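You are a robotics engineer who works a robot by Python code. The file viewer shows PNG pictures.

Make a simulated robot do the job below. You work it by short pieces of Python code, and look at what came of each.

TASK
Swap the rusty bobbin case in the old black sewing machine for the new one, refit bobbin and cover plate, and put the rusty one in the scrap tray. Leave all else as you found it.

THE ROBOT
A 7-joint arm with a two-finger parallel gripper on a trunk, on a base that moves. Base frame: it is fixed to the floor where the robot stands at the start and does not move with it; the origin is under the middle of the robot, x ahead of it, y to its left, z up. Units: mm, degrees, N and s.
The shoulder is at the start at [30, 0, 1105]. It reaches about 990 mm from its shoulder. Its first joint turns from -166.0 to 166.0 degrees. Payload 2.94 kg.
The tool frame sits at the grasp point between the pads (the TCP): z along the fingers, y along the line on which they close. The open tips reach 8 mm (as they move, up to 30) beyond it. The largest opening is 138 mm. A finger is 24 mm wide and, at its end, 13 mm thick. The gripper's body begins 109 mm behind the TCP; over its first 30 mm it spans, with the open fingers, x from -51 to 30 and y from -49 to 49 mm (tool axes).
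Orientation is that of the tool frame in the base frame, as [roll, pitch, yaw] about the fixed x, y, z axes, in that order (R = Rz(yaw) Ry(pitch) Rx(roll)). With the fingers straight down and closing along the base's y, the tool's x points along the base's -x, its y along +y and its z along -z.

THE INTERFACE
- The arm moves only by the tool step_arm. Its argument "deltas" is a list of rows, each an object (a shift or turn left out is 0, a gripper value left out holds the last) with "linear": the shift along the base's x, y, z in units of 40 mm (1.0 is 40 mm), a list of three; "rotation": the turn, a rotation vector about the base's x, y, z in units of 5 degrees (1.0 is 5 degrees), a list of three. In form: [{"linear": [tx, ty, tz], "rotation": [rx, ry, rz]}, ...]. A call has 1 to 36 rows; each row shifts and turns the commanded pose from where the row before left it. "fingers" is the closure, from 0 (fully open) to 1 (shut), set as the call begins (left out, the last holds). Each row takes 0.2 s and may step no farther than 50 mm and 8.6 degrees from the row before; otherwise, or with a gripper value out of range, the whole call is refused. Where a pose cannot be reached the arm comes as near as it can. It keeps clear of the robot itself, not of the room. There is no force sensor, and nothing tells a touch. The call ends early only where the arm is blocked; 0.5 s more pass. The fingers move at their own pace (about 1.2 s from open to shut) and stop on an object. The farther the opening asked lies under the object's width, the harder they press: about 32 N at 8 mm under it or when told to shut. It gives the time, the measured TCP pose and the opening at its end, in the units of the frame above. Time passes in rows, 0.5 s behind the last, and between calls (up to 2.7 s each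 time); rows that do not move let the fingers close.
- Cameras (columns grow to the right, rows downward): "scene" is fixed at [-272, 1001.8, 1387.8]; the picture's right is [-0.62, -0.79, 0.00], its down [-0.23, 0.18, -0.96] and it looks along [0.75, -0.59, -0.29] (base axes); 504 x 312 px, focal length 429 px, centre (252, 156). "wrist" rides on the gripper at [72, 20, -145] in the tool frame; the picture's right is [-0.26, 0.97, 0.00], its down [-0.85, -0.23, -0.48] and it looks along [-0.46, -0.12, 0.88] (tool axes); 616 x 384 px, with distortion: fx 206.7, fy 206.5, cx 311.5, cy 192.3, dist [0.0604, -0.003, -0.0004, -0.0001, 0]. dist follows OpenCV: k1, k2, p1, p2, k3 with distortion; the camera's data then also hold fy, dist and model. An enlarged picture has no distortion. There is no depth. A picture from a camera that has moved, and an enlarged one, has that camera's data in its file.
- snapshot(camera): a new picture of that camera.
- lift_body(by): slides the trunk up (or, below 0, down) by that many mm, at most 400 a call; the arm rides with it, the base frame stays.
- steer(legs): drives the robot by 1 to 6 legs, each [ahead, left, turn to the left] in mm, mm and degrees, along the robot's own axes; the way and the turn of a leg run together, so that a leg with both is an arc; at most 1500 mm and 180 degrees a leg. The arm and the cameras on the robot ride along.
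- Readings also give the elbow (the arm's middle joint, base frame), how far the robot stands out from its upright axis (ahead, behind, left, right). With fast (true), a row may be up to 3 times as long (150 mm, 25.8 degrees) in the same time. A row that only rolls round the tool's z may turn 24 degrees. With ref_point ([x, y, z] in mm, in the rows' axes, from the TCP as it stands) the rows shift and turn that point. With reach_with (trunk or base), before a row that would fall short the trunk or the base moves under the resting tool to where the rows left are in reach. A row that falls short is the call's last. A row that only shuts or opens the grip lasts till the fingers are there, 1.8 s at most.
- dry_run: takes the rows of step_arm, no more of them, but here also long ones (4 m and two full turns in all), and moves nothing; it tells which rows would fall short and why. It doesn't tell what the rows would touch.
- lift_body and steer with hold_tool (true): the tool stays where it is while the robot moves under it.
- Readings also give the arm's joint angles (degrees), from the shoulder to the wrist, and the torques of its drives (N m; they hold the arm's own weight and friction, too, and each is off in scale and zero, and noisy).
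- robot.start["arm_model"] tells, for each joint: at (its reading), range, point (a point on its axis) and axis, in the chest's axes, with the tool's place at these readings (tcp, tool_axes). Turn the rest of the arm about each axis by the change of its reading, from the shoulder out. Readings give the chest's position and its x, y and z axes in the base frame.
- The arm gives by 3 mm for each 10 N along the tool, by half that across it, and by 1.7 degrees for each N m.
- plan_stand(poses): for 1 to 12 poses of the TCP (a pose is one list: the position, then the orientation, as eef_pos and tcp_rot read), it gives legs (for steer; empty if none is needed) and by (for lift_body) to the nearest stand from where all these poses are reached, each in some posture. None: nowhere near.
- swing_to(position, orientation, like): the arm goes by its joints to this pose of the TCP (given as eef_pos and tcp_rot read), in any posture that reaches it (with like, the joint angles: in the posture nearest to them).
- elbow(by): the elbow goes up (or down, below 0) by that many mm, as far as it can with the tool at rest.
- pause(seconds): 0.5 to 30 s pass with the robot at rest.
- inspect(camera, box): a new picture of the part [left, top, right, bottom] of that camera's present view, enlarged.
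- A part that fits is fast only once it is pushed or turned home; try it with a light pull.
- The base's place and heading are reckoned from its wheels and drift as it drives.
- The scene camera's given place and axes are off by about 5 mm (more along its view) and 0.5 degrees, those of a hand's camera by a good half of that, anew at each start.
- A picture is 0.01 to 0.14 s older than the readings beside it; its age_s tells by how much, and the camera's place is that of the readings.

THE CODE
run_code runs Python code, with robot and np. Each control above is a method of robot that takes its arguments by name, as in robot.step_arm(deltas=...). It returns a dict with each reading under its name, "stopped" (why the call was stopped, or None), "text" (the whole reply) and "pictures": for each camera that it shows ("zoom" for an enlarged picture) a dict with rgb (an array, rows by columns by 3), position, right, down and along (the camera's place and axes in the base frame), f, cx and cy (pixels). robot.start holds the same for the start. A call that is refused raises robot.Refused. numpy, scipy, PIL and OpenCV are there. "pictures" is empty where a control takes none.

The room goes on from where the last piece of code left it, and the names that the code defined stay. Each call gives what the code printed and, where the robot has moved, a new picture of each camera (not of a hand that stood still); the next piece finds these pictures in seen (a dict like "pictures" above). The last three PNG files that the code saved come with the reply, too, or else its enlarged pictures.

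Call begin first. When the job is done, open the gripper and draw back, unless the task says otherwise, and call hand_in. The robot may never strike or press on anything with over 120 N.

Request:
begin()

```text
The code runs in /workdir/runs/start0.
clock: 0.0
eef_pos: [429.4, -21.6, 1064.5]
tcp_rot: [-179.9, 0.0, 180.0]
finger_gap: 138.3
joint angles: [2.9, 5.8, -0.3, 110.2, 0.0, 64.0, -3.3]
joint torques: [-1.03, -11.06, 0.16, -7.74, 0.06, 0.01, -0.03]
elbow: [97.2, -3.5, 1460.2]
trunk travel left (down, up): [-325.0, 129.0]
robot x, y, heading: [-2.3, 2.9, 0.1]
stands out: [480.0, 283.0, 283.0, 283.0]
chest position: [0.3, 0.1, 1104.8]
chest axes: [[1.0, 0.0, 0.0], [0.0, 1.0, 0.0], [0.0, 0.0, 1.0]]
at 0 s; pictures: scene, wrist
```

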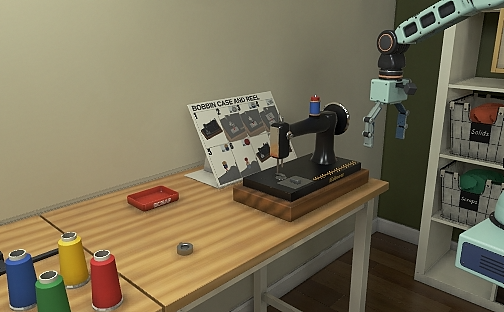

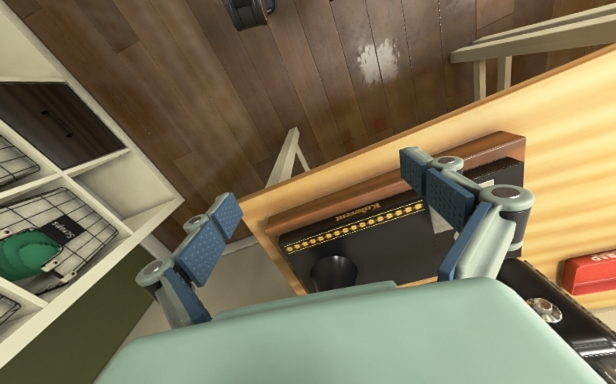

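```python
print(robot.start.keys())
print(robot.start['arm_model'])
print(robot.start['text'])
for k,v in robot.start['pictures'].items():
    print(k,{a:b for a,b in v.items() if a!='rgb'})
r=robot.inspect(camera='scene',box=[180,85,300,195])
r=robot.inspect(camera='scene',box=[240,140,330,205])
r=robot.inspect(camera='scene',box=[120,175,220,265])
```

```text
dict_keys(['stopped', 'text', 'clock', 'eef_pos', 'tcp_rot', 'finger_gap', 'joint angles', 'joint torques', 'elbow', 'trunk travel left (down, up)', 'robot x, y, heading', 'stands out', 'chest position', 'chest axes', 'pictures', 'arm_model'])
{'at': [2.92, 5.79, -0.32, 110.18, 0.03, 64.03, -3.26], 'range': [[-164.0, 164.0], [-84.0, 118.0], [-147.0, 147.0], [2.0, 147.0], [-164.0, 164.0], [-115.0, 115.0], [-172.0, 172.0]], 'point': [[30.0, 0.0, -140.0], [30.0, 0.0, 0.0], [40.9, -0.6, 107.4], [100.2, -3.8, 354.7], [215.7, -10.3, 336.4], [429.3, -22.5, 232.2], [429.3, -22.5, 162.2]], 'axis': [[0.0, 0.0, -1.0], [0.051, 0.9987, 0.0], [0.1007, -0.0051, 0.9949], [0.0566, 0.9984, -0.0006], [0.8976, -0.0511, -0.4378], [0.0568, 0.9984, 0.0], [0.0, 0.0, -1.0]], 'slides': [False, False, False, False, False, False, False], 'tcp': [429.3, -22.5, -39.8], 'tool_axes': [[-1.0, 0.0, 0.0], [0.0, 1.0, 0.0], [0.0, 0.0, -1.0]]}
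clock: 0.0
eef_pos: [429.4, -21.6, 1064.5]
tcp_rot: [-179.9, 0.0, 180.0]
finger_gap: 138.3
joint angles: [2.9, 5.8, -0.3, 110.2, 0.0, 64.0, -3.3]
joint torques: [-1.03, -11.06, 0.16, -7.74, 0.06, 0.01, -0.03]
elbow: [97.2, -3.5, 1460.2]
trunk travel left (down, up): [-325.0, 129.0]
robot x, y, heading: [-2.3, 2.9, 0.1]
stands out: [480.0, 283.0, 283.0, 283.0]
chest position: [0.3, 0.1, 1104.8]
chest axes: [[1.0, 0.0, 0.0], [0.0, 1.0, 0.0], [0.0, 0.0, 1.0]]
scene {'position': array([-272. , 1001.8, 1387.8]), 'right': array([-0.6178, -0.7863,  0.    ]), 'down': array([-0.2252,  0.1769, -0.9581]), 'along': array([ 0.7534, -0.592 , -0.2863]), 'f': 428.6, 'cx': 252.0, 'cy': 156.0, 'age_s': 0.046}
wrist {'position': array([ 357.2,   -3.5, 1208.9]), 'right': array([2.622e-01, 9.650e-01, 1.000e-04]), 'down': array([ 0.8488, -0.2306,  0.4759]), 'along': array([ 0.4593, -0.1247, -0.8795]), 'f': 206.7, 'cx': 311.5, 'cy': 192.3, 'fy': 206.5, 'dist': array([ 0.0604, -0.003 , -0.0004, -0.0001,  0.    ]), 'model': 'radial', 'age_s': 0.034}
at 0 s; pictures: 002_zoom.png, 003_zoom.png, 004_zoom.png
```

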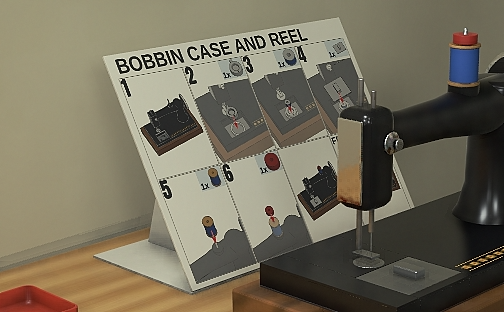

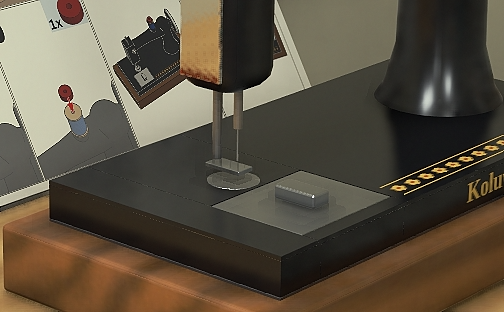

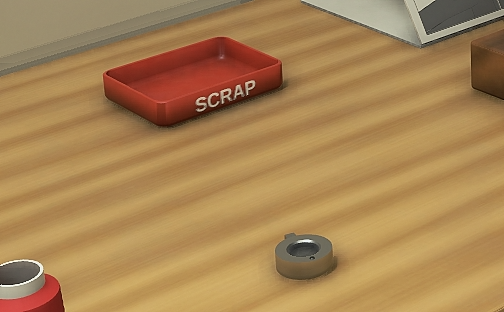

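```python
r=robot.inspect(camera='scene',box=[205,95,255,145])
r=robot.inspect(camera='scene',box=[235,90,290,135])
r=robot.inspect(camera='scene',box=[165,232,207,262])
```

```text
at 0 s; pictures: 005_zoom.png, 006_zoom.png, 007_zoom.png
```

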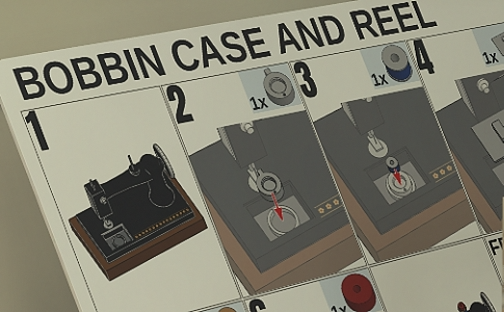

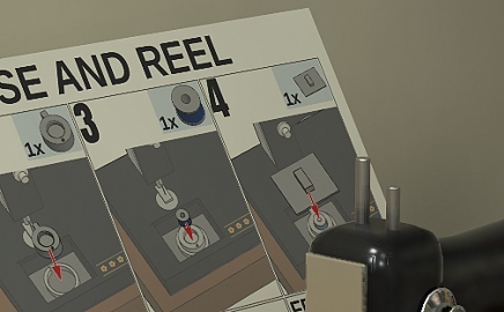

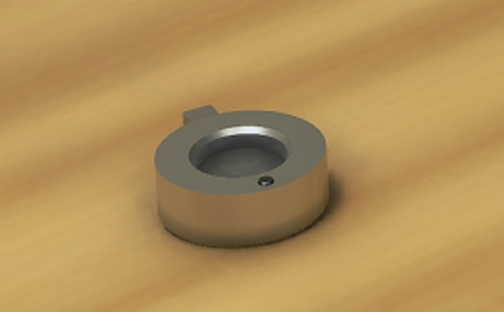

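```python
import cv2, numpy as np
from PIL import Image
from scipy.spatial.transform import Rotation as Rot
np.set_printoptions(precision=2,suppress=True)
def ray(p,u,v):
    if 'dist' in p and p.get('dist') is not None:
        K=np.array([[p['f'],0,p['cx']],[0,p.get('fy',p['f']),p['cy']],[0,0,1]],float)
        x,y=cv2.undistortPointsIter(np.array([[[u,v]]],float),K,np.array(p['dist'],float),None,None,(3,100,1e-9))[0,0]
    else:
        x=(u-p['cx'])/p['f']; y=(v-p['cy'])/p.get('fy',p['f'])
    d=x*np.array(p['right'])+y*np.array(p['down'])+np.array(p['along'])
    return np.array(p['position'],float),d/np.linalg.norm(d)
def onz(p,u,v,z):
    o,d=ray(p,u,v); return o+d*(z-o[2])/d[2]
def tri(*obs):
    A=np.zeros((3,3));b=np.zeros(3);rs=[]
    for p,u,v in obs:
        o,d=ray(p,u,v);M=np.eye(3)-np.outer(d,d);A+=M;b+=M@o;rs.append((o,M))
    X=np.linalg.solve(A,b)
    return X,np.array([np.linalg.norm(M@(X-o)) for o,M in rs])
def proj(p,X):
    d=np.array(X,float)-p['position']
    z=d@p['along'];x=d@p['right']/z;y=d@p['down']/z
    if 'dist' in p and p.get('dist') is not None:
        k1,k2,p1,p2,k3=p['dist'];r2=x*x+y*y;s=1+k1*r2+k2*r2*r2+k3*r2**3
        x,y=x*s+2*p1*x*y+p2*(r2+2*x*x),y*s+p1*(r2+2*y*y)+2*p2*x*y
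    return np.array([p['f']*x+p['cx'],p.get('fy',p['f'])*y+p['cy']]).T
S0=robot.start['pictures']['scene'];W0=robot.start['pictures']['wrist']
Z1=robot.inspect(camera='wrist',box=[400,100,616,300])['pictures']['zoom']
Z2=robot.inspect(camera='scene',box=[225,145,395,250])['pictures']['zoom']
Z3=robot.inspect(camera='wrist',box=[210,150,430,300])['pictures']['zoom']
print({a:b for a,b in Z1.items() if a!='rgb'},Z1['rgb'].shape)
```

```text
{'position': array([ 357.2,   -3.5, 1208.9]), 'right': array([0.26, 0.96, 0.  ]), 'down': array([ 0.85, -0.23,  0.48]), 'along': array([ 0.46, -0.12, -0.88]), 'f': 406.9, 'cx': 32.5, 'cy': 177.8, 'age_s': 0.034} (385, 616, 3)
at 0 s; pictures: 008_zoom.png, 009_zoom.png, 010_zoom.png
```

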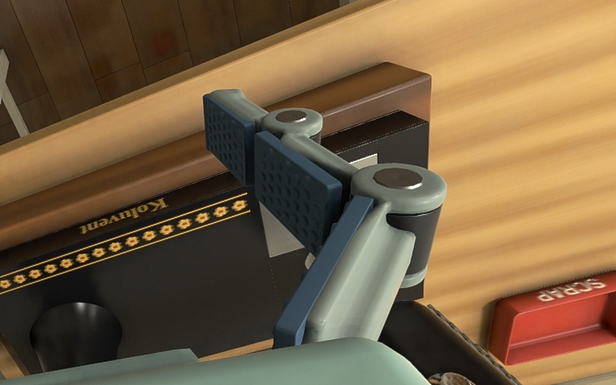

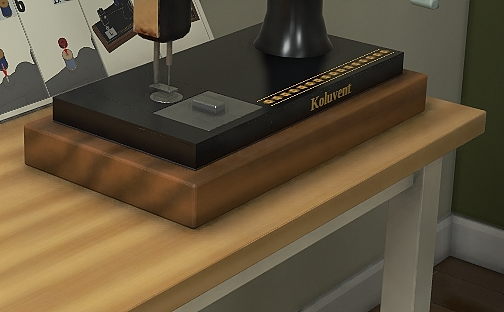

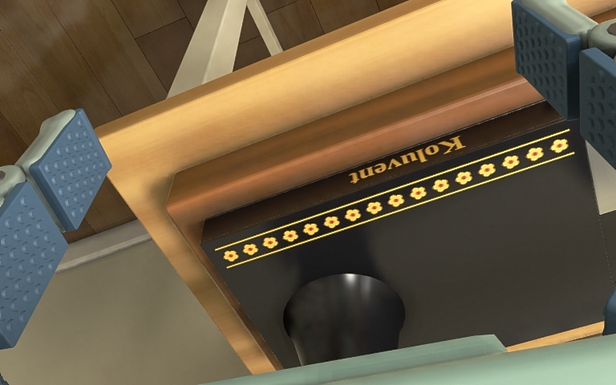

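```python
print('bed FL top',tri((Z1,429,122),(Z2,196,143)))
print('bed FR top',tri((Z3,201,242),(Z2,404,52)))
print('wood FL bottom',tri((Z1,388,62),(Z2,194,229)))
print('wood FL top',tri((Z1,432,77),(Z2,195,185)))
print('table corner',tri((Z3,101,141),(Z2,486,111)))
print('flower1',tri((Z3,559,146),(Z2,269,101)))
```

```text
bed FL top (array([526.56, 233.76, 948.42]), array([3.97, 3.97]))
bed FR top (array([ 561.22, -111.46,  963.55]), array([1.74, 1.74]))
wood FL bottom (array([505.54, 254.87, 876.67]), array([2.1, 2.1]))
wood FL top (array([506.61, 253.88, 919.67]), array([2.48, 2.48]))
table corner (array([ 504.28, -178.77,  897.94]), array([6.18, 6.18]))
flower1 (array([557.99, 104.17, 952.83]), array([3.52, 3.52]))
at 0 s; pictures: none, as the robot has not moved
```

```python
for n,u,v,z in [('case',185,247,895),('tray',153,197,895),('cover',295,181,957),('foot',280.5,177,958),('table edge',166,306,885),('table edge2',388,183,885),('spool red',107,303,885),('spool y',75,284,885),('card',217,188,885),('covL',276,183,955),('covN',295,188,955),('covR',313,181,955)]:
    print(n,onz(S0,u,v,z))
for z in (960,1000,1050,1100,1150): print(z,proj(S0,[630,170,z]))
print(robot.plan_stand(poses=[[570,170,960,180,0,180],[570,550,890,180,0,180],[800,450,910,180,0,180]])) 
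```

```text
case [535.2  567.56 895.  ]
tray [868.31 488.79 895.  ]
cover [581.93 170.17 957.  ]
foot [632.48 182.01 958.  ]
table edge [373.92 700.65 885.  ]
table edge2 [ 515.84 -202.58  885.  ]
spool red [451.79 784.86 885.  ]
spool y [554.78 813.44 885.  ]
card [833.88 278.75 885.  ]
covL [607.72 221.63 955.  ]
covN [543.94 206.34 955.  ]
covR [553.08 124.54 955.  ]
960 [284.05 175.73]
1000 [284.33 163.11]
1050 [284.7 147. ]
1100 [285.07 130.53]
1150 [285.45 113.68]
{'stopped': None, 'text': 'legs: [[300.0, 150.0, 0.0]]\nby: 0.0', 'legs': [[300.0, 150.0, 0.0]], 'by': 0.0, 'pictures': {}}
at 0 s; pictures: scene, wrist
```

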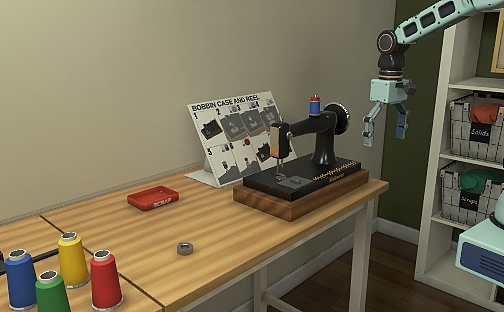

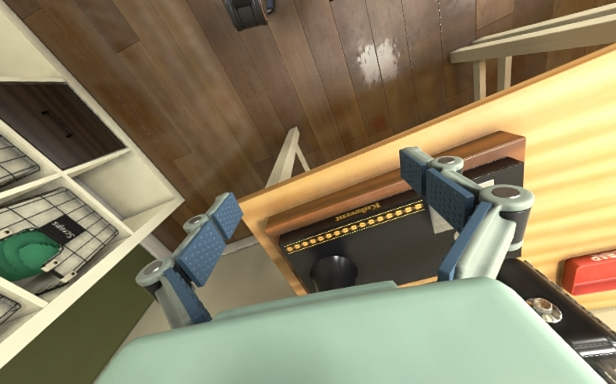

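```python
ST={'r':robot.start}
def upd(r):
    if 'eef_pos' in r: ST['r']=r
    return r
def pos(): return np.array(ST['r']['eef_pos'],float)
def rot(): return Rot.from_euler('xyz',ST['r']['tcp_rot'],degrees=True)
def Rdown(yaw=0,tilt=0):
    # yaw about z from default; tilt>0: fingers point outward (away from camera side), hand leans back to the camera side
    return Rot.from_euler('z',yaw,degrees=True)*Rot.from_euler('y',-tilt,degrees=True)*Rot.from_euler('y',180,degrees=True)
def rows_to(p,R=None,step=30,astep=6,p0=None,R0=None):
    p0=pos() if p0 is None else np.array(p0,float); R0=rot() if R0 is None else R0
    d=np.array(p,float)-p0
    rv=np.zeros(3) if R is None else (R*R0.inv()).as_rotvec(degrees=True)
    n=int(max(1,np.ceil(np.linalg.norm(d)/step),np.ceil(np.linalg.norm(rv)/astep)))
    return [{'linear':(d/n/40).tolist(),'rotation':(rv/n/5).tolist()} for _ in range(n)]
def show(r):
    print('t',r.get('clock'),'pos',r['eef_pos'],'rot',r['tcp_rot'],'gap',r['finger_gap'],'stopped',r['stopped'])
def go(p,R=None,step=30,astep=6,fingers=None,quiet=False):
    rows=rows_to(p,R,step,astep)
    while rows:
        kw={} if fingers is None else {'fingers':fingers}
        r=upd(robot.step_arm(deltas=rows[:36],**kw)); rows=rows[36:]
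        if r['stopped']: break
    if not quiet or r['stopped']: show(r)
    return r
print(Rdown().as_matrix(),Rdown(0,20).as_matrix())
r=go([380,0,1250],Rdown())
print(r['text'])
```

```text
[[-1.  0.  0.]
 [ 0.  1.  0.]
 [-0.  0. -1.]] [[-0.94  0.    0.34]
 [ 0.    1.    0.  ]
 [-0.34  0.   -0.94]]
t 2.2 pos [380.9, 0.1, 1248.0] rot [-179.9, 0.1, 180.0] gap 138.3 stopped None
clock: 2.2
eef_pos: [380.9, 0.1, 1248.0]
tcp_rot: [-179.9, 0.1, 180.0]
finger_gap: 138.3
joint angles: [-10.8, -5.0, -9.8, 91.5, -0.9, 93.3, 0.9]
joint torques: [-1.03, -8.29, 0.53, -7.87, 0.09, 0.08, 0.01]
elbow: [34.0, -4.0, 1466.1]
joints allow a turn about the tool's z of: [0.0, -170.0]
trunk travel left (down, up): [-325.0, 129.0]
robot x, y, heading: [-2.3, 2.9, 0.1]
stands out: [432.0, 283.0, 283.0, 283.0]
chest position: [0.4, 0.1, 1104.4]
chest axes: [[1.0, 0.0, -0.0001], [0.0, 1.0, 0.0], [0.0001, 0.0, 1.0]]
at 2 s; pictures: scene, wrist
```

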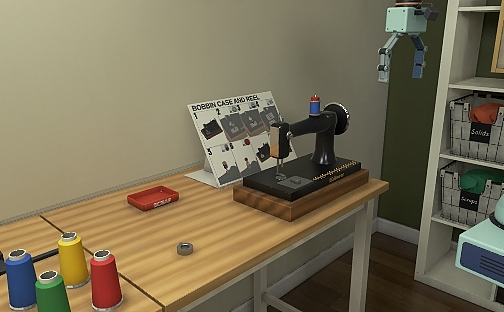

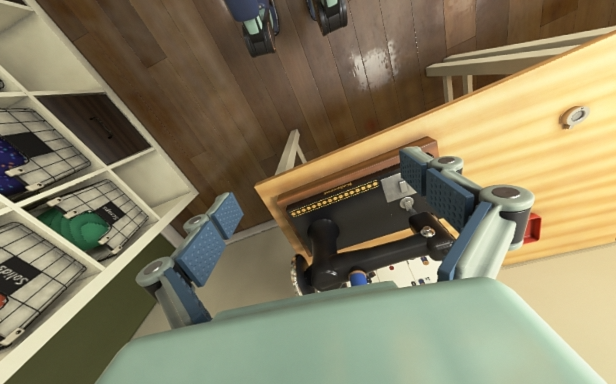

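```python
W1=seen['wrist']
r=go([330,330,1250],Rdown(8))
print(r['text'])
```

```text
t 7.8 pos [334.4, 298.0, 1252.7] rot [179.6, 0.0, -172.7] gap 138.3 stopped None
clock: 7.8
eef_pos: [334.4, 298.0, 1252.7]
tcp_rot: [179.6, 0.0, -172.7]
finger_gap: 138.3
joint angles: [-163.9, -26.5, -90.0, 77.6, -26.9, 100.8, 61.1]
joint torques: [-1.08, 9.42, 4.5, -6.65, 0.17, -0.11, -0.06]
elbow: [192.4, -10.6, 1426.8]
out of reach, approached as far as the arm can: row 12 (row 12: joint 1 at its end (1 is at the shoulder); short by 30.0 mm and 1.0 degrees)
joints allow a turn about the tool's z of: [110.0, -230.0]
trunk travel left (down, up): [-325.0, 129.0]
robot x, y, heading: [-2.3, 2.9, 0.1]
stands out: [386.0, 283.0, 390.0, 283.0]
chest position: [0.5, -0.1, 1104.9]
chest axes: [[1.0, -0.0001, -0.0002], [0.0001, 1.0, 0.0002], [0.0002, -0.0002, 1.0]]
at 8 s; pictures: scene, wrist
```

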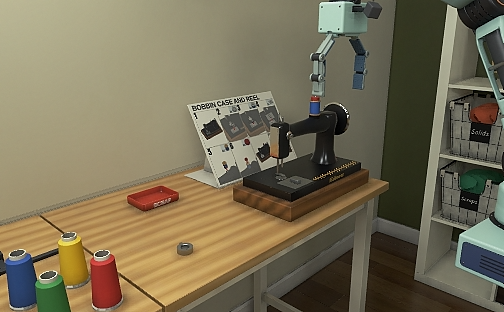

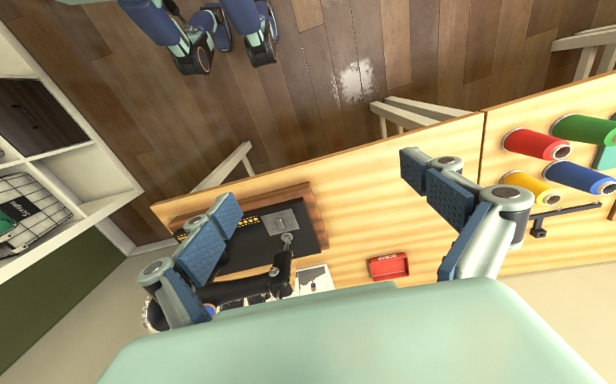

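```python
W2=seen['wrist']
print('edge',onz(W2,151,206,885),onz(W2,484,111,885),'leg foot',onz(W2,371,106,0),onz(W2,249,143,0),onz(W2,553,45,0))
print('seam corner',tri((W2,484,112),(S0,165,306)))
print('corner',tri((W2,151,206),(W1,255,185),(S0,389,183)))
print('tray',tri((W2,388,267),(S0,153,197)))
print('knob',tri((W2,281,222),(S0,295,179),(W1,402,186)))
print('case',tri((W1,575,117),(S0,185,246)))
r=upd(robot.swing_to(position=[400,200,1250],orientation=Rdown(0).as_euler('xyz',degrees=True).tolist(),like=[-28,5,0,85,0,90,28]))
print(r['text'])
```

```text
edge [ 511.49 -180.17  885.  ] [381.24 683.73 885.  ] leg foot [454.68 659.73   0.  ] [ 571.18 -153.98    0.  ] [ 315.38 1584.97    0.  ]
seam corner (array([387.79, 694.72, 873.17]), array([1.85, 1.85]))
corner (array([ 510.96, -192.94,  884.73]), array([9.73, 4.15, 6.03]))
tray (array([853.94, 491.5 , 895.57]), array([5.8, 5.8]))
knob (array([576.16, 174.24, 957.04]), array([11.45,  8.27,  9.17]))
case (array([548.78, 556.64, 884.12]), array([4.89, 4.89]))
clock: 13.2
eef_pos: [400.0, 199.6, 1249.5]
tcp_rot: [-179.8, -0.1, 179.8]
finger_gap: 138.3
joint angles: [-30.5, 6.7, -2.4, 78.5, 0.2, 95.1, 28.4]
joint torques: [-1.5, -12.34, 0.22, -8.05, 0.11, -0.03, 0.01]
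elbow: [97.4, 39.1, 1457.9]
trunk travel left (down, up): [-325.0, 129.0]
robot x, y, heading: [-2.3, 2.9, 0.1]
stands out: [452.0, 283.0, 293.0, 283.0]
chest position: [0.3, 0.1, 1104.6]
chest axes: [[1.0, 0.0, 0.0], [0.0, 1.0, 0.0], [0.0, 0.0, 1.0]]
at 13 s; pictures: scene, wrist
```

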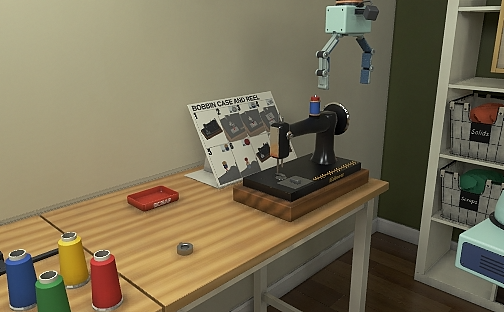

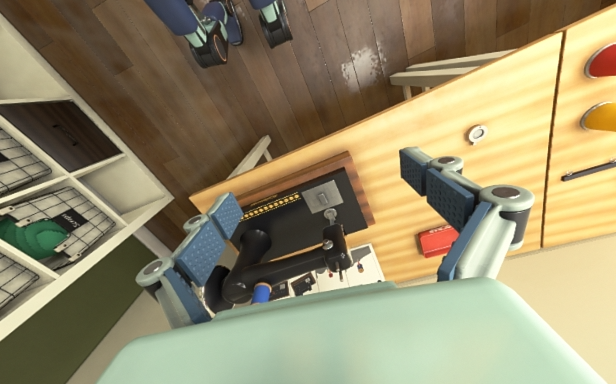

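```python
W3=seen['wrist']
r=go([400,50,1270],Rdown(0))
r=upd(robot.steer(legs=[[40,290,0],[0,0,8]]))
print(r['text'])
```

```text
t 14.9 pos [398.8, 51.2, 1272.3] rot [179.8, 0.0, -179.7] gap 138.3 stopped None
clock: 18.7
eef_pos: [428.4, 400.2, 1272.6]
tcp_rot: [-180.0, -0.1, -171.5]
finger_gap: 138.3
joint angles: [-19.1, -0.6, -11.1, 83.1, -0.1, 97.5, 7.7]
joint torques: [-0.58, -9.58, -0.1, -7.87, 0.16, 0.01, -0.08]
elbow: [100.8, 302.2, 1466.2]
trunk travel left (down, up): [-325.0, 129.0]
robot x, y, heading: [42.5, 291.5, 8.1]
stands out: [451.0, 283.0, 283.0, 283.0]
chest position: [40.3, 291.7, 1104.1]
chest axes: [[0.9897, 0.143, -0.0001], [-0.143, 0.9897, 0.0001], [0.0001, 0.0, 1.0]]
at 19 s; pictures: scene, wrist
```

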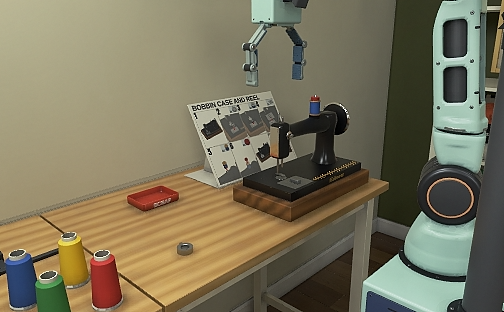

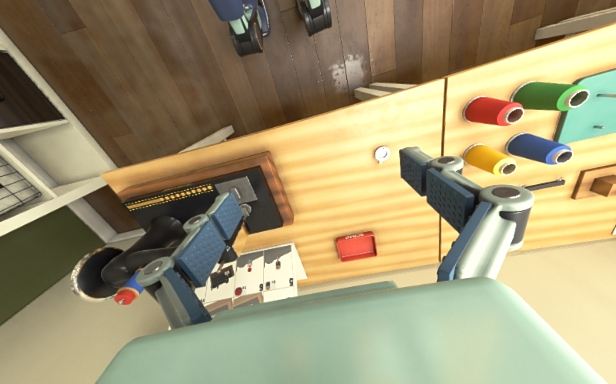

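```python
def zoom(cam,box): return robot.inspect(camera=cam,box=[int(round(b)) for b in box])['pictures']['zoom']
def zat(X,w=100,cam='wrist',p=None):
    p=robot.snapshot(camera=cam)['pictures'][cam] if p is None else p
    u,v=proj(p,X); h=w*0.625
    H,Wd=p['rgb'].shape[:2]
    l=min(max(u-w/2,0),Wd-w); t=min(max(v-h/2,0),H-h)
    return zoom(cam,[l,t,l+w,t+h])
r=go([450,170,1150],Rdown(8))
r=go([480,160,1040],Rdown(8))
print(r['text'])
A1=zat([590,175,970],160)
```

```text
t 20.9 pos [448.2, 169.5, 1148.4] rot [179.8, 0.1, -171.9] gap 138.3 stopped None
t 22.1 pos [483.6, 160.1, 1039.5] rot [179.9, 0.0, -171.9] gap 138.3 stopped None
clock: 22.1
eef_pos: [483.6, 160.1, 1039.5]
tcp_rot: [179.9, 0.0, -171.9]
finger_gap: 138.3
joint angles: [2.2, 13.9, -28.1, 106.0, 7.5, 61.9, -33.1]
joint torques: [-1.41, -12.3, -0.78, -7.4, -0.04, -0.09, 0.03]
elbow: [184.7, 292.6, 1447.3]
joints allow a turn about the tool's z of: [250.0, -140.0]
trunk travel left (down, up): [-325.0, 129.0]
robot x, y, heading: [42.5, 291.5, 8.1]
stands out: [470.0, 283.0, 283.0, 287.0]
chest position: [40.0, 291.8, 1104.1]
chest axes: [[0.9897, 0.143, 0.0002], [-0.143, 0.9897, 0.0], [-0.0002, 0.0, 1.0]]
at 22 s; pictures: scene, wrist, 025_zoom.png
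```

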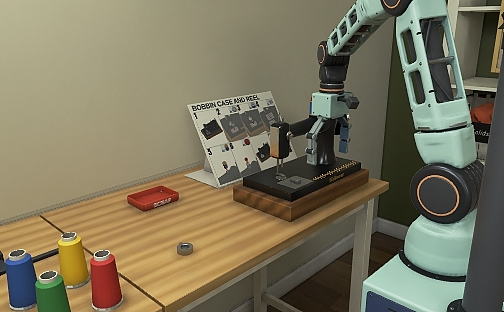

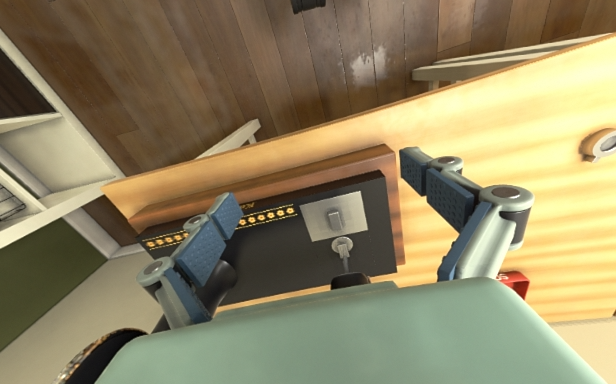

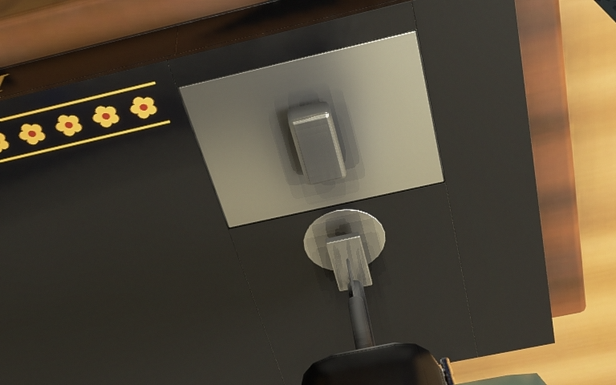

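```python
r=upd(robot.pause(seconds=0.5));show(r)
Wa=robot.snapshot(camera='wrist')['pictures']['wrist']
r=go([490,250,1030],Rdown(-15,25))
r=upd(robot.pause(seconds=1));show(r)
Wb=robot.snapshot(camera='wrist')['pictures']['wrist']
A2=zat([590,175,970],160,p=Wb)
A2s=zoom('scene',[255,80,375,200])
```

```text
t 22.6 pos [483.6, 160.2, 1040.0] rot [-179.9, 0.1, -172.0] gap 138.3 stopped None
t 24.3 pos [488.6, 248.9, 1031.7] rot [179.9, 25.1, 165.0] gap 138.3 stopped None
t 25.3 pos [488.5, 248.7, 1031.5] rot [179.9, 25.1, 164.9] gap 138.3 stopped None
at 25 s; pictures: scene, wrist, 032_zoom.png, 033_zoom.png
```

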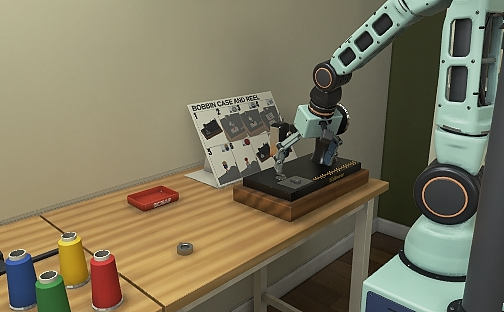

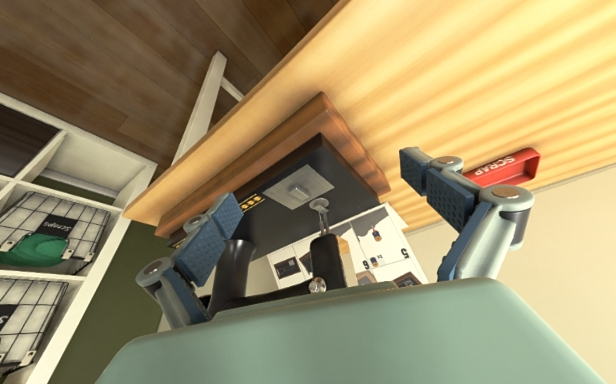

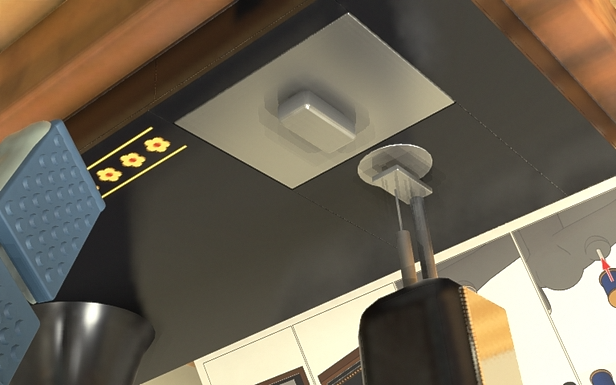

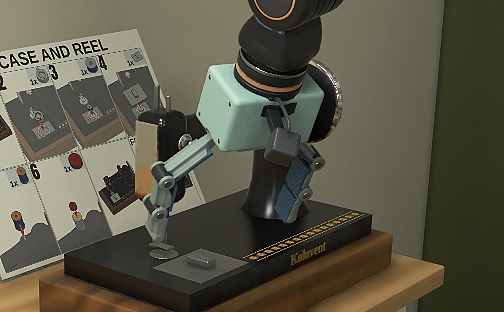

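```python
c1=[(179,88),(415,31),(444,181),(229,228)];c2=[(174,123),(348,13),(455,102),(292,189)]
C=[]
for a,b in zip(c1,c2):
    X,e=tri((A1,*a),(A2,*b));C.append(X);print(X,e)
C=np.array(C);print(C.mean(0),[np.linalg.norm(C[i]-C[(i+1)%4]) for i in range(4)])
d=C[1]-C[0]+C[2]-C[3];print('yaw',np.degrees(np.arctan2(-d[0],d[1])))
d=C[3]-C[0]+C[2]-C[1];print('yaw',np.degrees(np.arctan2(d[1],d[0])))
print('flower',tri((A1,143,107),(A2,157,144)))
print('knob top near-left',tri((A1,328,114),(A2,307,103)),'near right',tri((A1,291,123),(A2,280,119)),'far left',tri((A1,345,175),(A2,356,137)))
print('head bottom frontleft',tri((A1,430,347),(A2,440,279)))
B1=zoom('wrist',[285,215,375,300])
r=go([430,110,1080],Rdown(25,25))
r=upd(robot.pause(seconds=1));show(r)
Wc=robot.snapshot(camera='wrist')['pictures']['wrist']
A3=zat([590,175,1000],200,p=Wc)
A3s=zoom('scene',[255,100,335,200])
```

```text
[564.84 131.67 933.12] [0.32 0.32]
[551.83 218.45 933.25] [0.14 0.14]
[621.14 229.04 932.95] [0.16 0.16]
[634.67 141.63 932.64] [0.35 0.35]
[593.12 180.2  932.99] [np.float64(87.74844973480934), np.float64(70.11936738654708), np.float64(88.44474510583093), np.float64(70.53739615746743)]
yaw 8.663926968790468
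yaw 8.399839005174456
flower (array([571.88, 116.99, 932.64]), array([0.21, 0.21]))
knob top near-left (array([578.03, 184.9 , 940.4 ]), array([0.49, 0.49])) near right (array([580.37, 171.14, 940.2 ]), array([0.55, 0.55])) far left (array([606.61, 189.69, 941.35]), array([0.02, 0.02]))
head bottom frontleft (array([ 628.49,  207.08, 1003.02]), array([1.57, 1.57]))
t 27.2 pos [430.1, 113.0, 1080.9] rot [180.0, 25.0, -155.2] gap 138.3 stopped None
t 28.2 pos [429.2, 112.2, 1079.9] rot [-180.0, 24.9, -155.3] gap 138.3 stopped None
at 28 s; pictures: scene, wrist, 035_zoom.png, 039_zoom.png, 040_zoom.png
```

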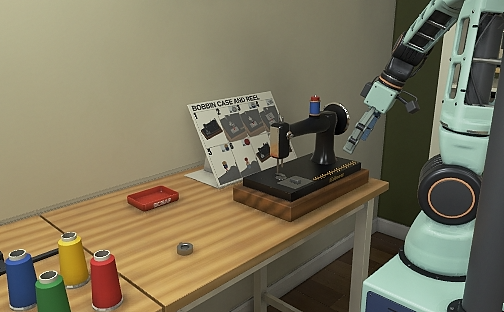

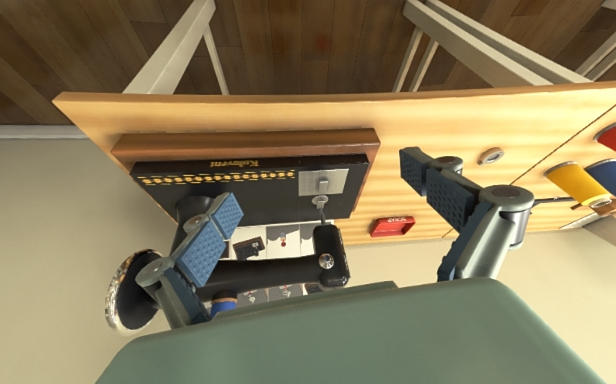

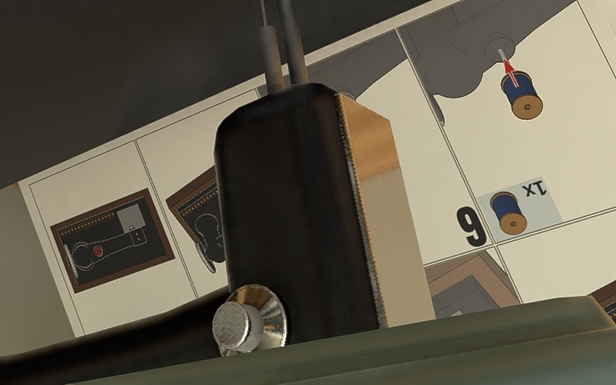

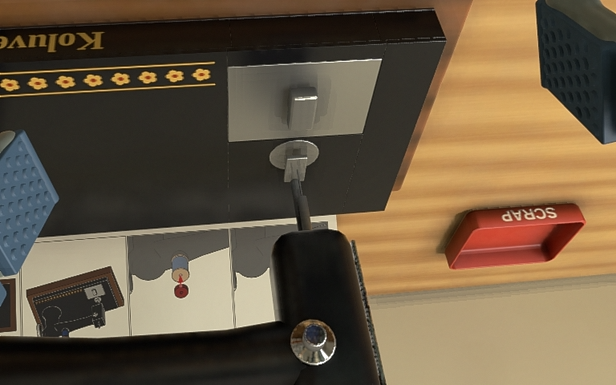

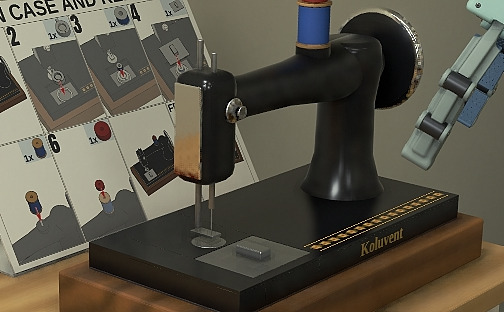

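```python
c3=[(228,67),(381,59),(362,133),(229,141)]
for a,b,c in zip(c1,c2,c3):
    print(tri((A1,*a),(A2,*b),(A3,*c)),tri((A1,*a),(A3,*c))[0],tri((A2,*b),(A3,*c))[0])
print('tension knob',tri((B1,233,325),(A3,314,335)))
cs=[(310,252),(243,278),(194,259),(255,237)]
for X,c in zip(C,cs): print(proj(A3s,X),c)
print(onz(A3s,243,278,933),onz(A3s,243,278,950))
print('tension with scene',tri((B1,233,325),(A3s,242,112)))
print({a:b for a,b in A3.items() if a!='rgb'})
```

```text
(array([564.87, 131.62, 932.84]), array([0.45, 0.25, 0.3 ])) [565.9  131.74 931.65] [564.46 131.59 932.95]
(array([551.7 , 218.51, 933.08]), array([0.31, 0.15, 0.4 ])) [552.48 218.96 931.98] [551.37 218.49 933.21]
(array([620.98, 229.1 , 932.87]), array([0.31, 0.11, 0.35])) [622.02 229.56 931.84] [620.59 229.07 932.98]
(array([634.12, 141.89, 932.73]), array([0.67, 0.19, 0.66])) [635.47 142.05 931.51] [633.35 142.03 932.9 ]
tension knob (array([ 619.68,  174.29, 1066.74]), array([0.15, 0.15]))
[293.04 272.44] (310, 252)
[235.6  297.37] (243, 278)
[177.04 278.62] (194, 259)
[235.3  255.33] (255, 237)
[584.01 178.88 933.  ] [552.02 209.64 950.  ]
tension with scene (array([ 572.87,  196.95, 1088.89]), array([10.03, 10.03]))
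{'position': array([ 306.8,   76.7, 1180.7]), 'right': array([-0.19,  0.98,  0.11]), 'down': array([0.61, 0.03, 0.79]), 'along': array([ 0.77,  0.22, -0.6 ]), 'f': 640.5, 'cx': 267.7, 'cy': 130.7, 'age_s': 0.057}
at 28 s; pictures: none, as the robot has not moved
```

```python
def grip(f,n=1):
    r=upd(robot.step_arm(deltas=[{'linear':[0,0,0]}]*n,fingers=f));return r
def snap(cam='wrist'): return robot.snapshot(camera=cam)['pictures'][cam]
def settle(s=0.7):
    return upd(robot.pause(seconds=s))
r=go([480,400,1050],Rdown(8.5,0))
for f in (0.5,0.6,0.7,0.8,0.9,1.0):
    r=grip(f); r=settle(); print(f,r['finger_gap'],r['eef_pos'])
Wd=snap()
F1=zoom('wrist',[262,120,362,190])
F1s=zat(pos()+[0,0,60],110,'scene')
```

```text
t 30.6 pos [480.8, 401.1, 1048.4] rot [-179.6, -0.5, -171.3] gap 138.3 stopped None
0.5 68.8 [479.9, 401.1, 1048.2]
0.6 55.0 [479.8, 401.1, 1048.2]
0.7 41.4 [479.9, 401.1, 1048.2]
0.8 27.6 [479.9, 401.1, 1048.2]
0.9 13.5 [479.9, 401.1, 1048.2]
1.0 0.0 [479.8, 401.1, 1048.2]
at 39 s; pictures: scene, wrist, 056_zoom.png, 058_zoom.png
```

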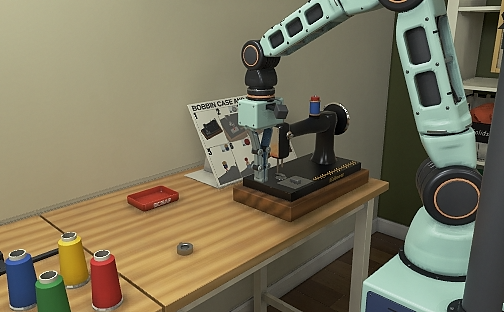

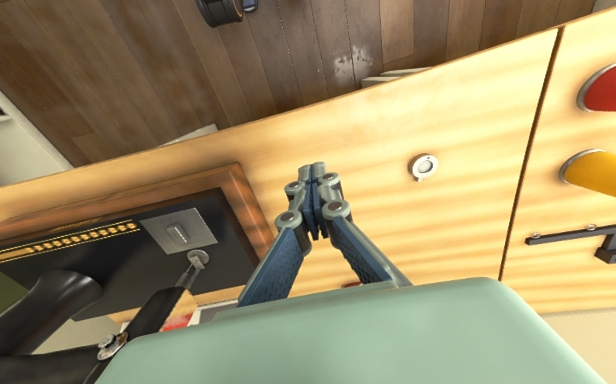

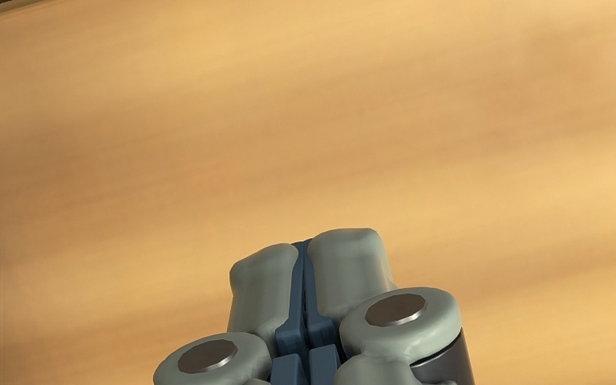

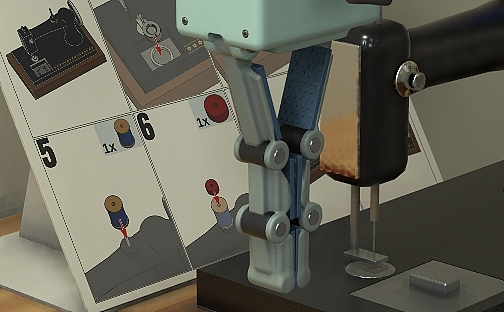

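```python
def totool(p,r=None):
    r=ST['r'] if r is None else r
    R=Rot.from_euler('xyz',r['tcp_rot'],degrees=True).as_matrix();t=np.array(r['eef_pos'])
    q=dict(p);q['position']=R.T@(p['position']-t)
    for k in('right','down','along'): q[k]=R.T@p[k]
    return q
F1t=totool(F1);print({a:b for a,b in F1t.items() if a!='rgb'})
for z in (20,25,30): print(onz(F1t,303,241,z))
R=rot().as_matrix()
for P in ([12,0,30],[-12,13,30],[12,13,30],[0,0,0],[-51,49,-109],[30,49,-109]): print(P,proj(F1s,pos()+R@P),proj(F1t,P))
r=grip(0.5)
r=go([545,555,985],Rdown(8.5,0));r=settle();show(r)
N1=zat([550,560,880],90);rN1=r
```

```text
{'position': array([  72.64,   18.75, -143.07]), 'right': array([-0.26,  0.96,  0.  ]), 'down': array([-0.85, -0.23, -0.48]), 'along': array([-0.46, -0.13,  0.88]), 'f': 1145.7, 'cx': 305.1, 'cy': 397.7, 'age_s': 0.043}
[13.71  1.98 20.  ]
[11.9   1.47 25.  ]
[10.1   0.96 30.  ]
[12, 0, 30] [269.92 325.53] [294.  231.6]
[-12, 13, 30] [219.88 320.75] [407.42 343.32]
[12, 13, 30] [253.16 332.08] [373.36 210.93]
[0, 0, 0] [253.36 266.49] [314.79 383.48]
[-51, 49, -109] [115.29  64.81] [1163.02 1528.81]
[30, 49, -109] [230.89  91.64] [1321.83  722.91]
t 41.4 pos [548.5, 552.4, 986.9] rot [-179.9, -0.3, -171.4] gap 68.4 stopped None
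t 42.1 pos [548.6, 552.2, 987.2] rot [180.0, 0.1, -171.4] gap 68.4 stopped None
at 42 s; pictures: scene, wrist, 064_zoom.png
```

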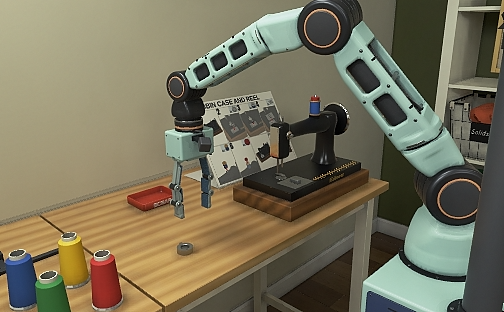

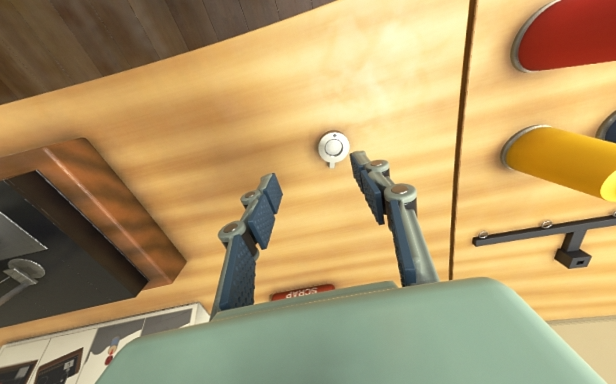

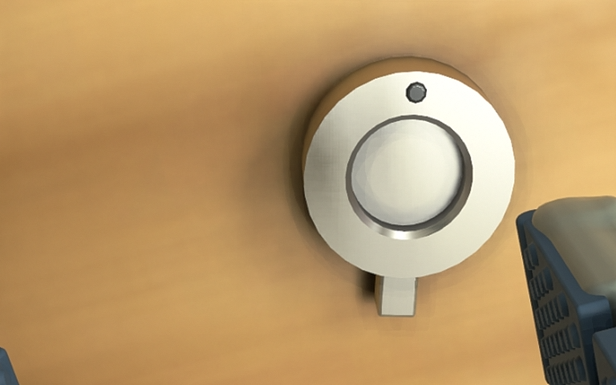

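```python
views=[(N1,rN1)]
for P,yaw,tilt in [([540,540,975],70,0),([520,590,975],-55,0),([520,555,965],8.5,30)]:
    r=go(P,Rdown(yaw,tilt));r=settle(1);show(r)
    z=zat([542,567,878],90);views.append((z,r))
for z,r in views:
    q=totool(z,r);print(q['position'],q['along']*100,q['right']*100)
```

```text
t 44.7 pos [537.4, 539.7, 973.9] rot [-179.9, -0.2, -110.1] gap 68.4 stopped None
t 45.7 pos [537.4, 539.7, 973.8] rot [-179.9, -0.2, -110.1] gap 68.4 stopped None
t 50.2 pos [520.4, 590.7, 976.7] rot [-179.9, -0.1, 124.8] gap 68.4 stopped None
t 51.2 pos [520.5, 590.7, 976.7] rot [-179.9, -0.1, 125.0] gap 68.4 stopped None
t 54.0 pos [520.4, 555.9, 964.6] rot [179.8, 29.9, -171.4] gap 68.4 stopped None
t 55.0 pos [520.4, 556.1, 964.7] rot [179.8, 29.8, -171.5] gap 68.4 stopped None
[  72.22   18.34 -142.93] [-45.73 -12.35  88.08] [-26.2   96.51  -0.06]
[  72.24   20.03 -144.08] [-45.94 -12.44  87.94] [-26.19  96.51  -0.02]
[  71.59   21.13 -143.81] [-45.89 -12.58  87.95] [-26.19  96.51   0.14]
[  73.85   17.86 -144.1 ] [-45.97 -12.51  87.92] [-26.12  96.53   0.07]
at 55 s; pictures: scene, wrist, 069_zoom.png, 073_zoom.png, 077_zoom.png
```

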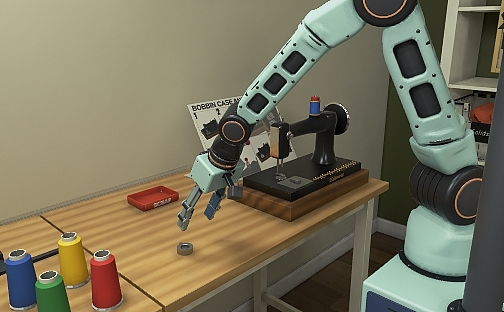

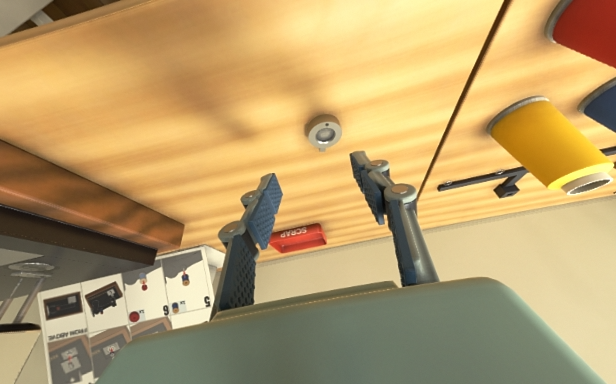

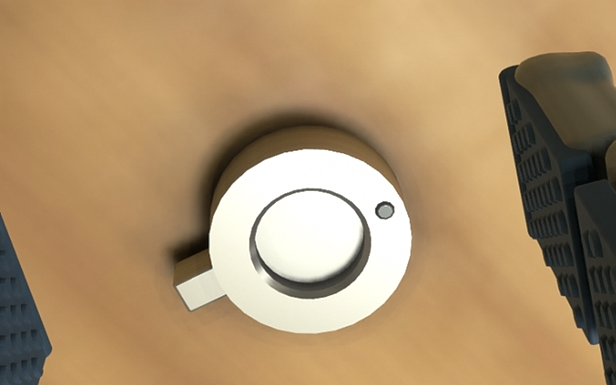

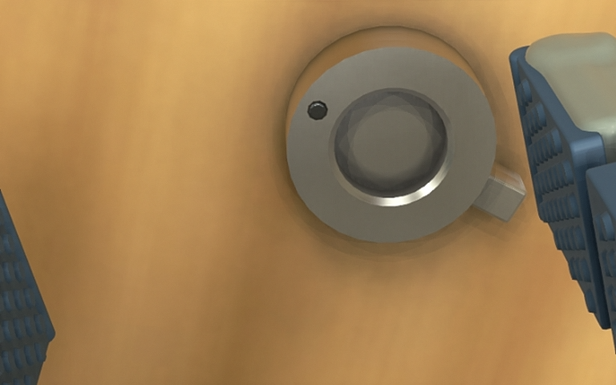

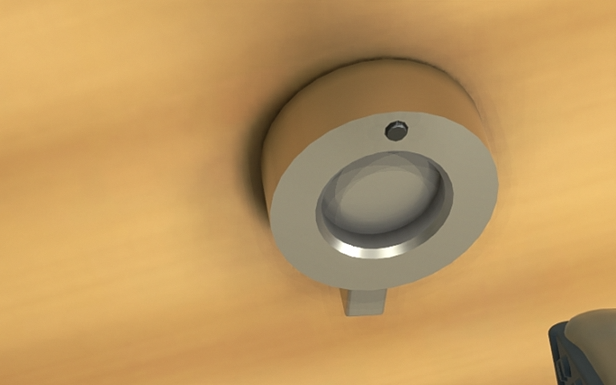

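```python
feat={'screw':[(416,92),(385,210),(317,110),(396,131)],
      'lugA':[(381,315),(175,286),(507,223),(346,316)],
      'lugB':[(414,316),(190,310),(526,196),(383,315)]}
feat['lugA'][1]=(190,310);feat['lugB'][1]=(175,286)
# check both assignments
for k,v in feat.items():
    X,e=tri(*[(views[i][0],*v[i]) for i in range(4)]);print(k,X,e)
    print('   ',[ (onz(views[i][0],*v[i],X[2])-X)[:2] for i in range(4)])
feat['lugA'][1],feat['lugB'][1]=feat['lugB'][1],feat['lugA'][1]
for k,v in feat.items():
    X,e=tri(*[(views[i][0],*v[i]) for i in range(4)]);print(k,X,e)
def nominal(z,r,dp=np.zeros(3),dr=np.zeros(3)):
    R=Rot.from_euler('xyz',r['tcp_rot'],degrees=True).as_matrix();t=np.array(r['eef_pos'])
    q=dict(z);q['position']=t+R@(np.array([72,20,-145.])+dp)
    M=Rot.from_rotvec(dr,degrees=True).as_matrix()
    for k,v in(('right',[.2622,-.965,0]),('down',[0,0,0]),('along',[0,0,0])): pass
    q['right']=R@M@np.array([-.2622,.9650,0]);q['down']=R@M@np.array([-.8488,-.2306,-.4759]);q['along']=R@M@np.array([-.4593,-.1247,.8795])
    return q
for k,v in feat.items():
    X,e=tri(*[(nominal(*views[i]),*v[i]) for i in range(4)]);print('nominal',k,X,e)
for z,r in views: print(z['position']-nominal(z,r)['position'],r['chest position'],r['joint angles'])
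```

```text
screw [535.9  580.97 873.99] [0.49 3.01 2.32 0.73]
    [array([0.46, 0.21]), array([-2.94, -1.05]), array([ 2.34, -0.29]), array([0.29, 0.72])]
lugA [576.99 572.82 875.63] [1.13 2.96 2.71 1.97]
    [array([ 0.45, -1.05]), array([-1.84,  2.33]), array([ 2.86, -0.38]), array([-2.38, -1.26])]
lugB [581.08 576.78 868.27] [1.8  5.7  2.2  3.02]
    [array([0.31, 1.79]), array([-4.2 , -4.78]), array([ 2.31, -0.56]), array([2.75, 2.57])]
screw [535.9  580.97 873.99] [0.49 3.01 2.32 0.73]
lugA [578.62 571.58 871.82] [0.5  2.83 2.4  0.37]
lugB [579.55 577.99 871.89] [0.46 3.12 2.48 0.86]
nominal screw [535.68 581.87 876.62] [1.36 3.51 1.69 2.1 ]
nominal lugA [578.23 572.5  874.42] [1.46 3.33 1.81 1.79]
nominal lugB [579.14 578.88 874.51] [1.43 3.71 1.9  2.25]
[ 0.03 -1.67 -2.07] [40.2, 291.8, 1104.3] [-36.4, 33.5, -23.8, 86.5, 14.5, 63.1, 9.1]
[-0.11 -0.22 -0.92] [40.2, 291.8, 1104.2] [-27.8, 30.7, -11.5, 90.9, 6.7, 59.1, -47.2]
[ 1.16  0.31 -1.19] [40.2, 291.8, 1104.0] [-49.9, 36.5, -36.6, 87.9, 23.6, 63.5, 71.2]
[-0.82 -2.29 -1.7 ] [40.2, 291.8, 1104.2] [-61.0, 20.4, -37.1, 121.5, -5.0, 15.2, 32.8]
at 55 s; pictures: none, as the robot has not moved
```

```python
from scipy.optimize import least_squares
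def corr(p,x):
    B=np.array([p['right'],p['down'],p['along']]).T
    q=dict(p);q['position']=p['position']+B@x[:3]
    B2=B@Rot.from_rotvec(x[3:6],degrees=True).as_matrix()
    q['right'],q['down'],q['along']=B2.T
    return q
tracks=[[(views[i][0],*v[i]) for i in range(4)] for v in feat.values()]
tracks+=[[(A1,*a),(A2,*b),(A3,*c)] for a,b,c in zip(c1,c2,c3)]
def resid(x,tracks):
    out=[]
    for t in tracks:
        ob=[(corr(p,x),u,v) for p,u,v in t];X,_=tri(*ob)
        for p,u,v in ob:
            o,d=ray(p,u,v);w=X-o;out+=list((w-d*(w@d))/0.4)
    return np.r_[out,x[:3]/3,x[3:6]/0.3]
s=least_squares(resid,np.zeros(6),args=(tracks,));XC=s.x;print(XC,np.sqrt(np.diag(np.linalg.inv(s.jac.T@s.jac))))
for t in tracks: print(tri(*[(corr(p,XC),u,v) for p,u,v in t]))
q=corr(F1t,XC)
for z in (20,25,30): print(onz(q,303,241,z))
```

```text
[-2.86  0.89  1.37  0.15  0.05 -0.22] [0.83 0.92 0.92 0.18 0.17 0.15]
(array([536.01, 578.65, 873.74]), array([0.68, 0.57, 0.67, 0.42]))
(array([578.59, 569.39, 871.55]), array([0.47, 0.53, 0.49, 0.4 ]))
(array([579.52, 575.79, 871.56]), array([0.49, 0.75, 0.44, 0.43]))
(array([564.81, 129.08, 932.62]), array([0.46, 0.59, 0.17]))
(array([551.6 , 215.65, 932.49]), array([0.27, 0.33, 0.06]))
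(array([620.74, 226.48, 932.02]), array([0.26, 0.33, 0.07]))
(array([633.87, 139.56, 932.23]), array([0.6 , 0.49, 0.24]))
[13.83 -0.89 20.  ]
[12.04 -1.4  25.  ]
[10.24 -1.9  30.  ]
at 55 s; pictures: none, as the robot has not moved
```

```python
BN=np.array([[-.2622,.9650,0],[-.8488,-.2306,-.4759],[-.4593,-.1247,.8795]]).T
u_,_,v_=np.linalg.svd(BN);BN=u_@v_
def camtool(p):
    B=np.array([p['right'],p['down'],p['along']]).T
    R=Rot.from_matrix(B@BN.T);return p['position']-R.apply([72,20,-145.]),R
def intool(p):
    q=dict(p);q['position']=np.array([72,20,-145.]);q['right'],q['down'],q['along']=BN.T
    return corr(q,XC)
r=go([500,450,1000],Rdown(8.5,20));r=settle()
G68=zoom('wrist',[262,135,382,210])
r=grip(0.7);r=settle();print(r['finger_gap'])
G41=zoom('wrist',[262,135,382,210])
r=grip(0.85);r=settle();print(r['finger_gap'])
G20=zoom('wrist',[262,135,382,210])
```

```text
t 56.2 pos [499.8, 449.7, 998.3] rot [179.8, 20.1, -171.3] gap 68.4 stopped None
41.4
20.3
at 60 s; pictures: scene, wrist, 081_zoom.png, 084_zoom.png, 087_zoom.png
```

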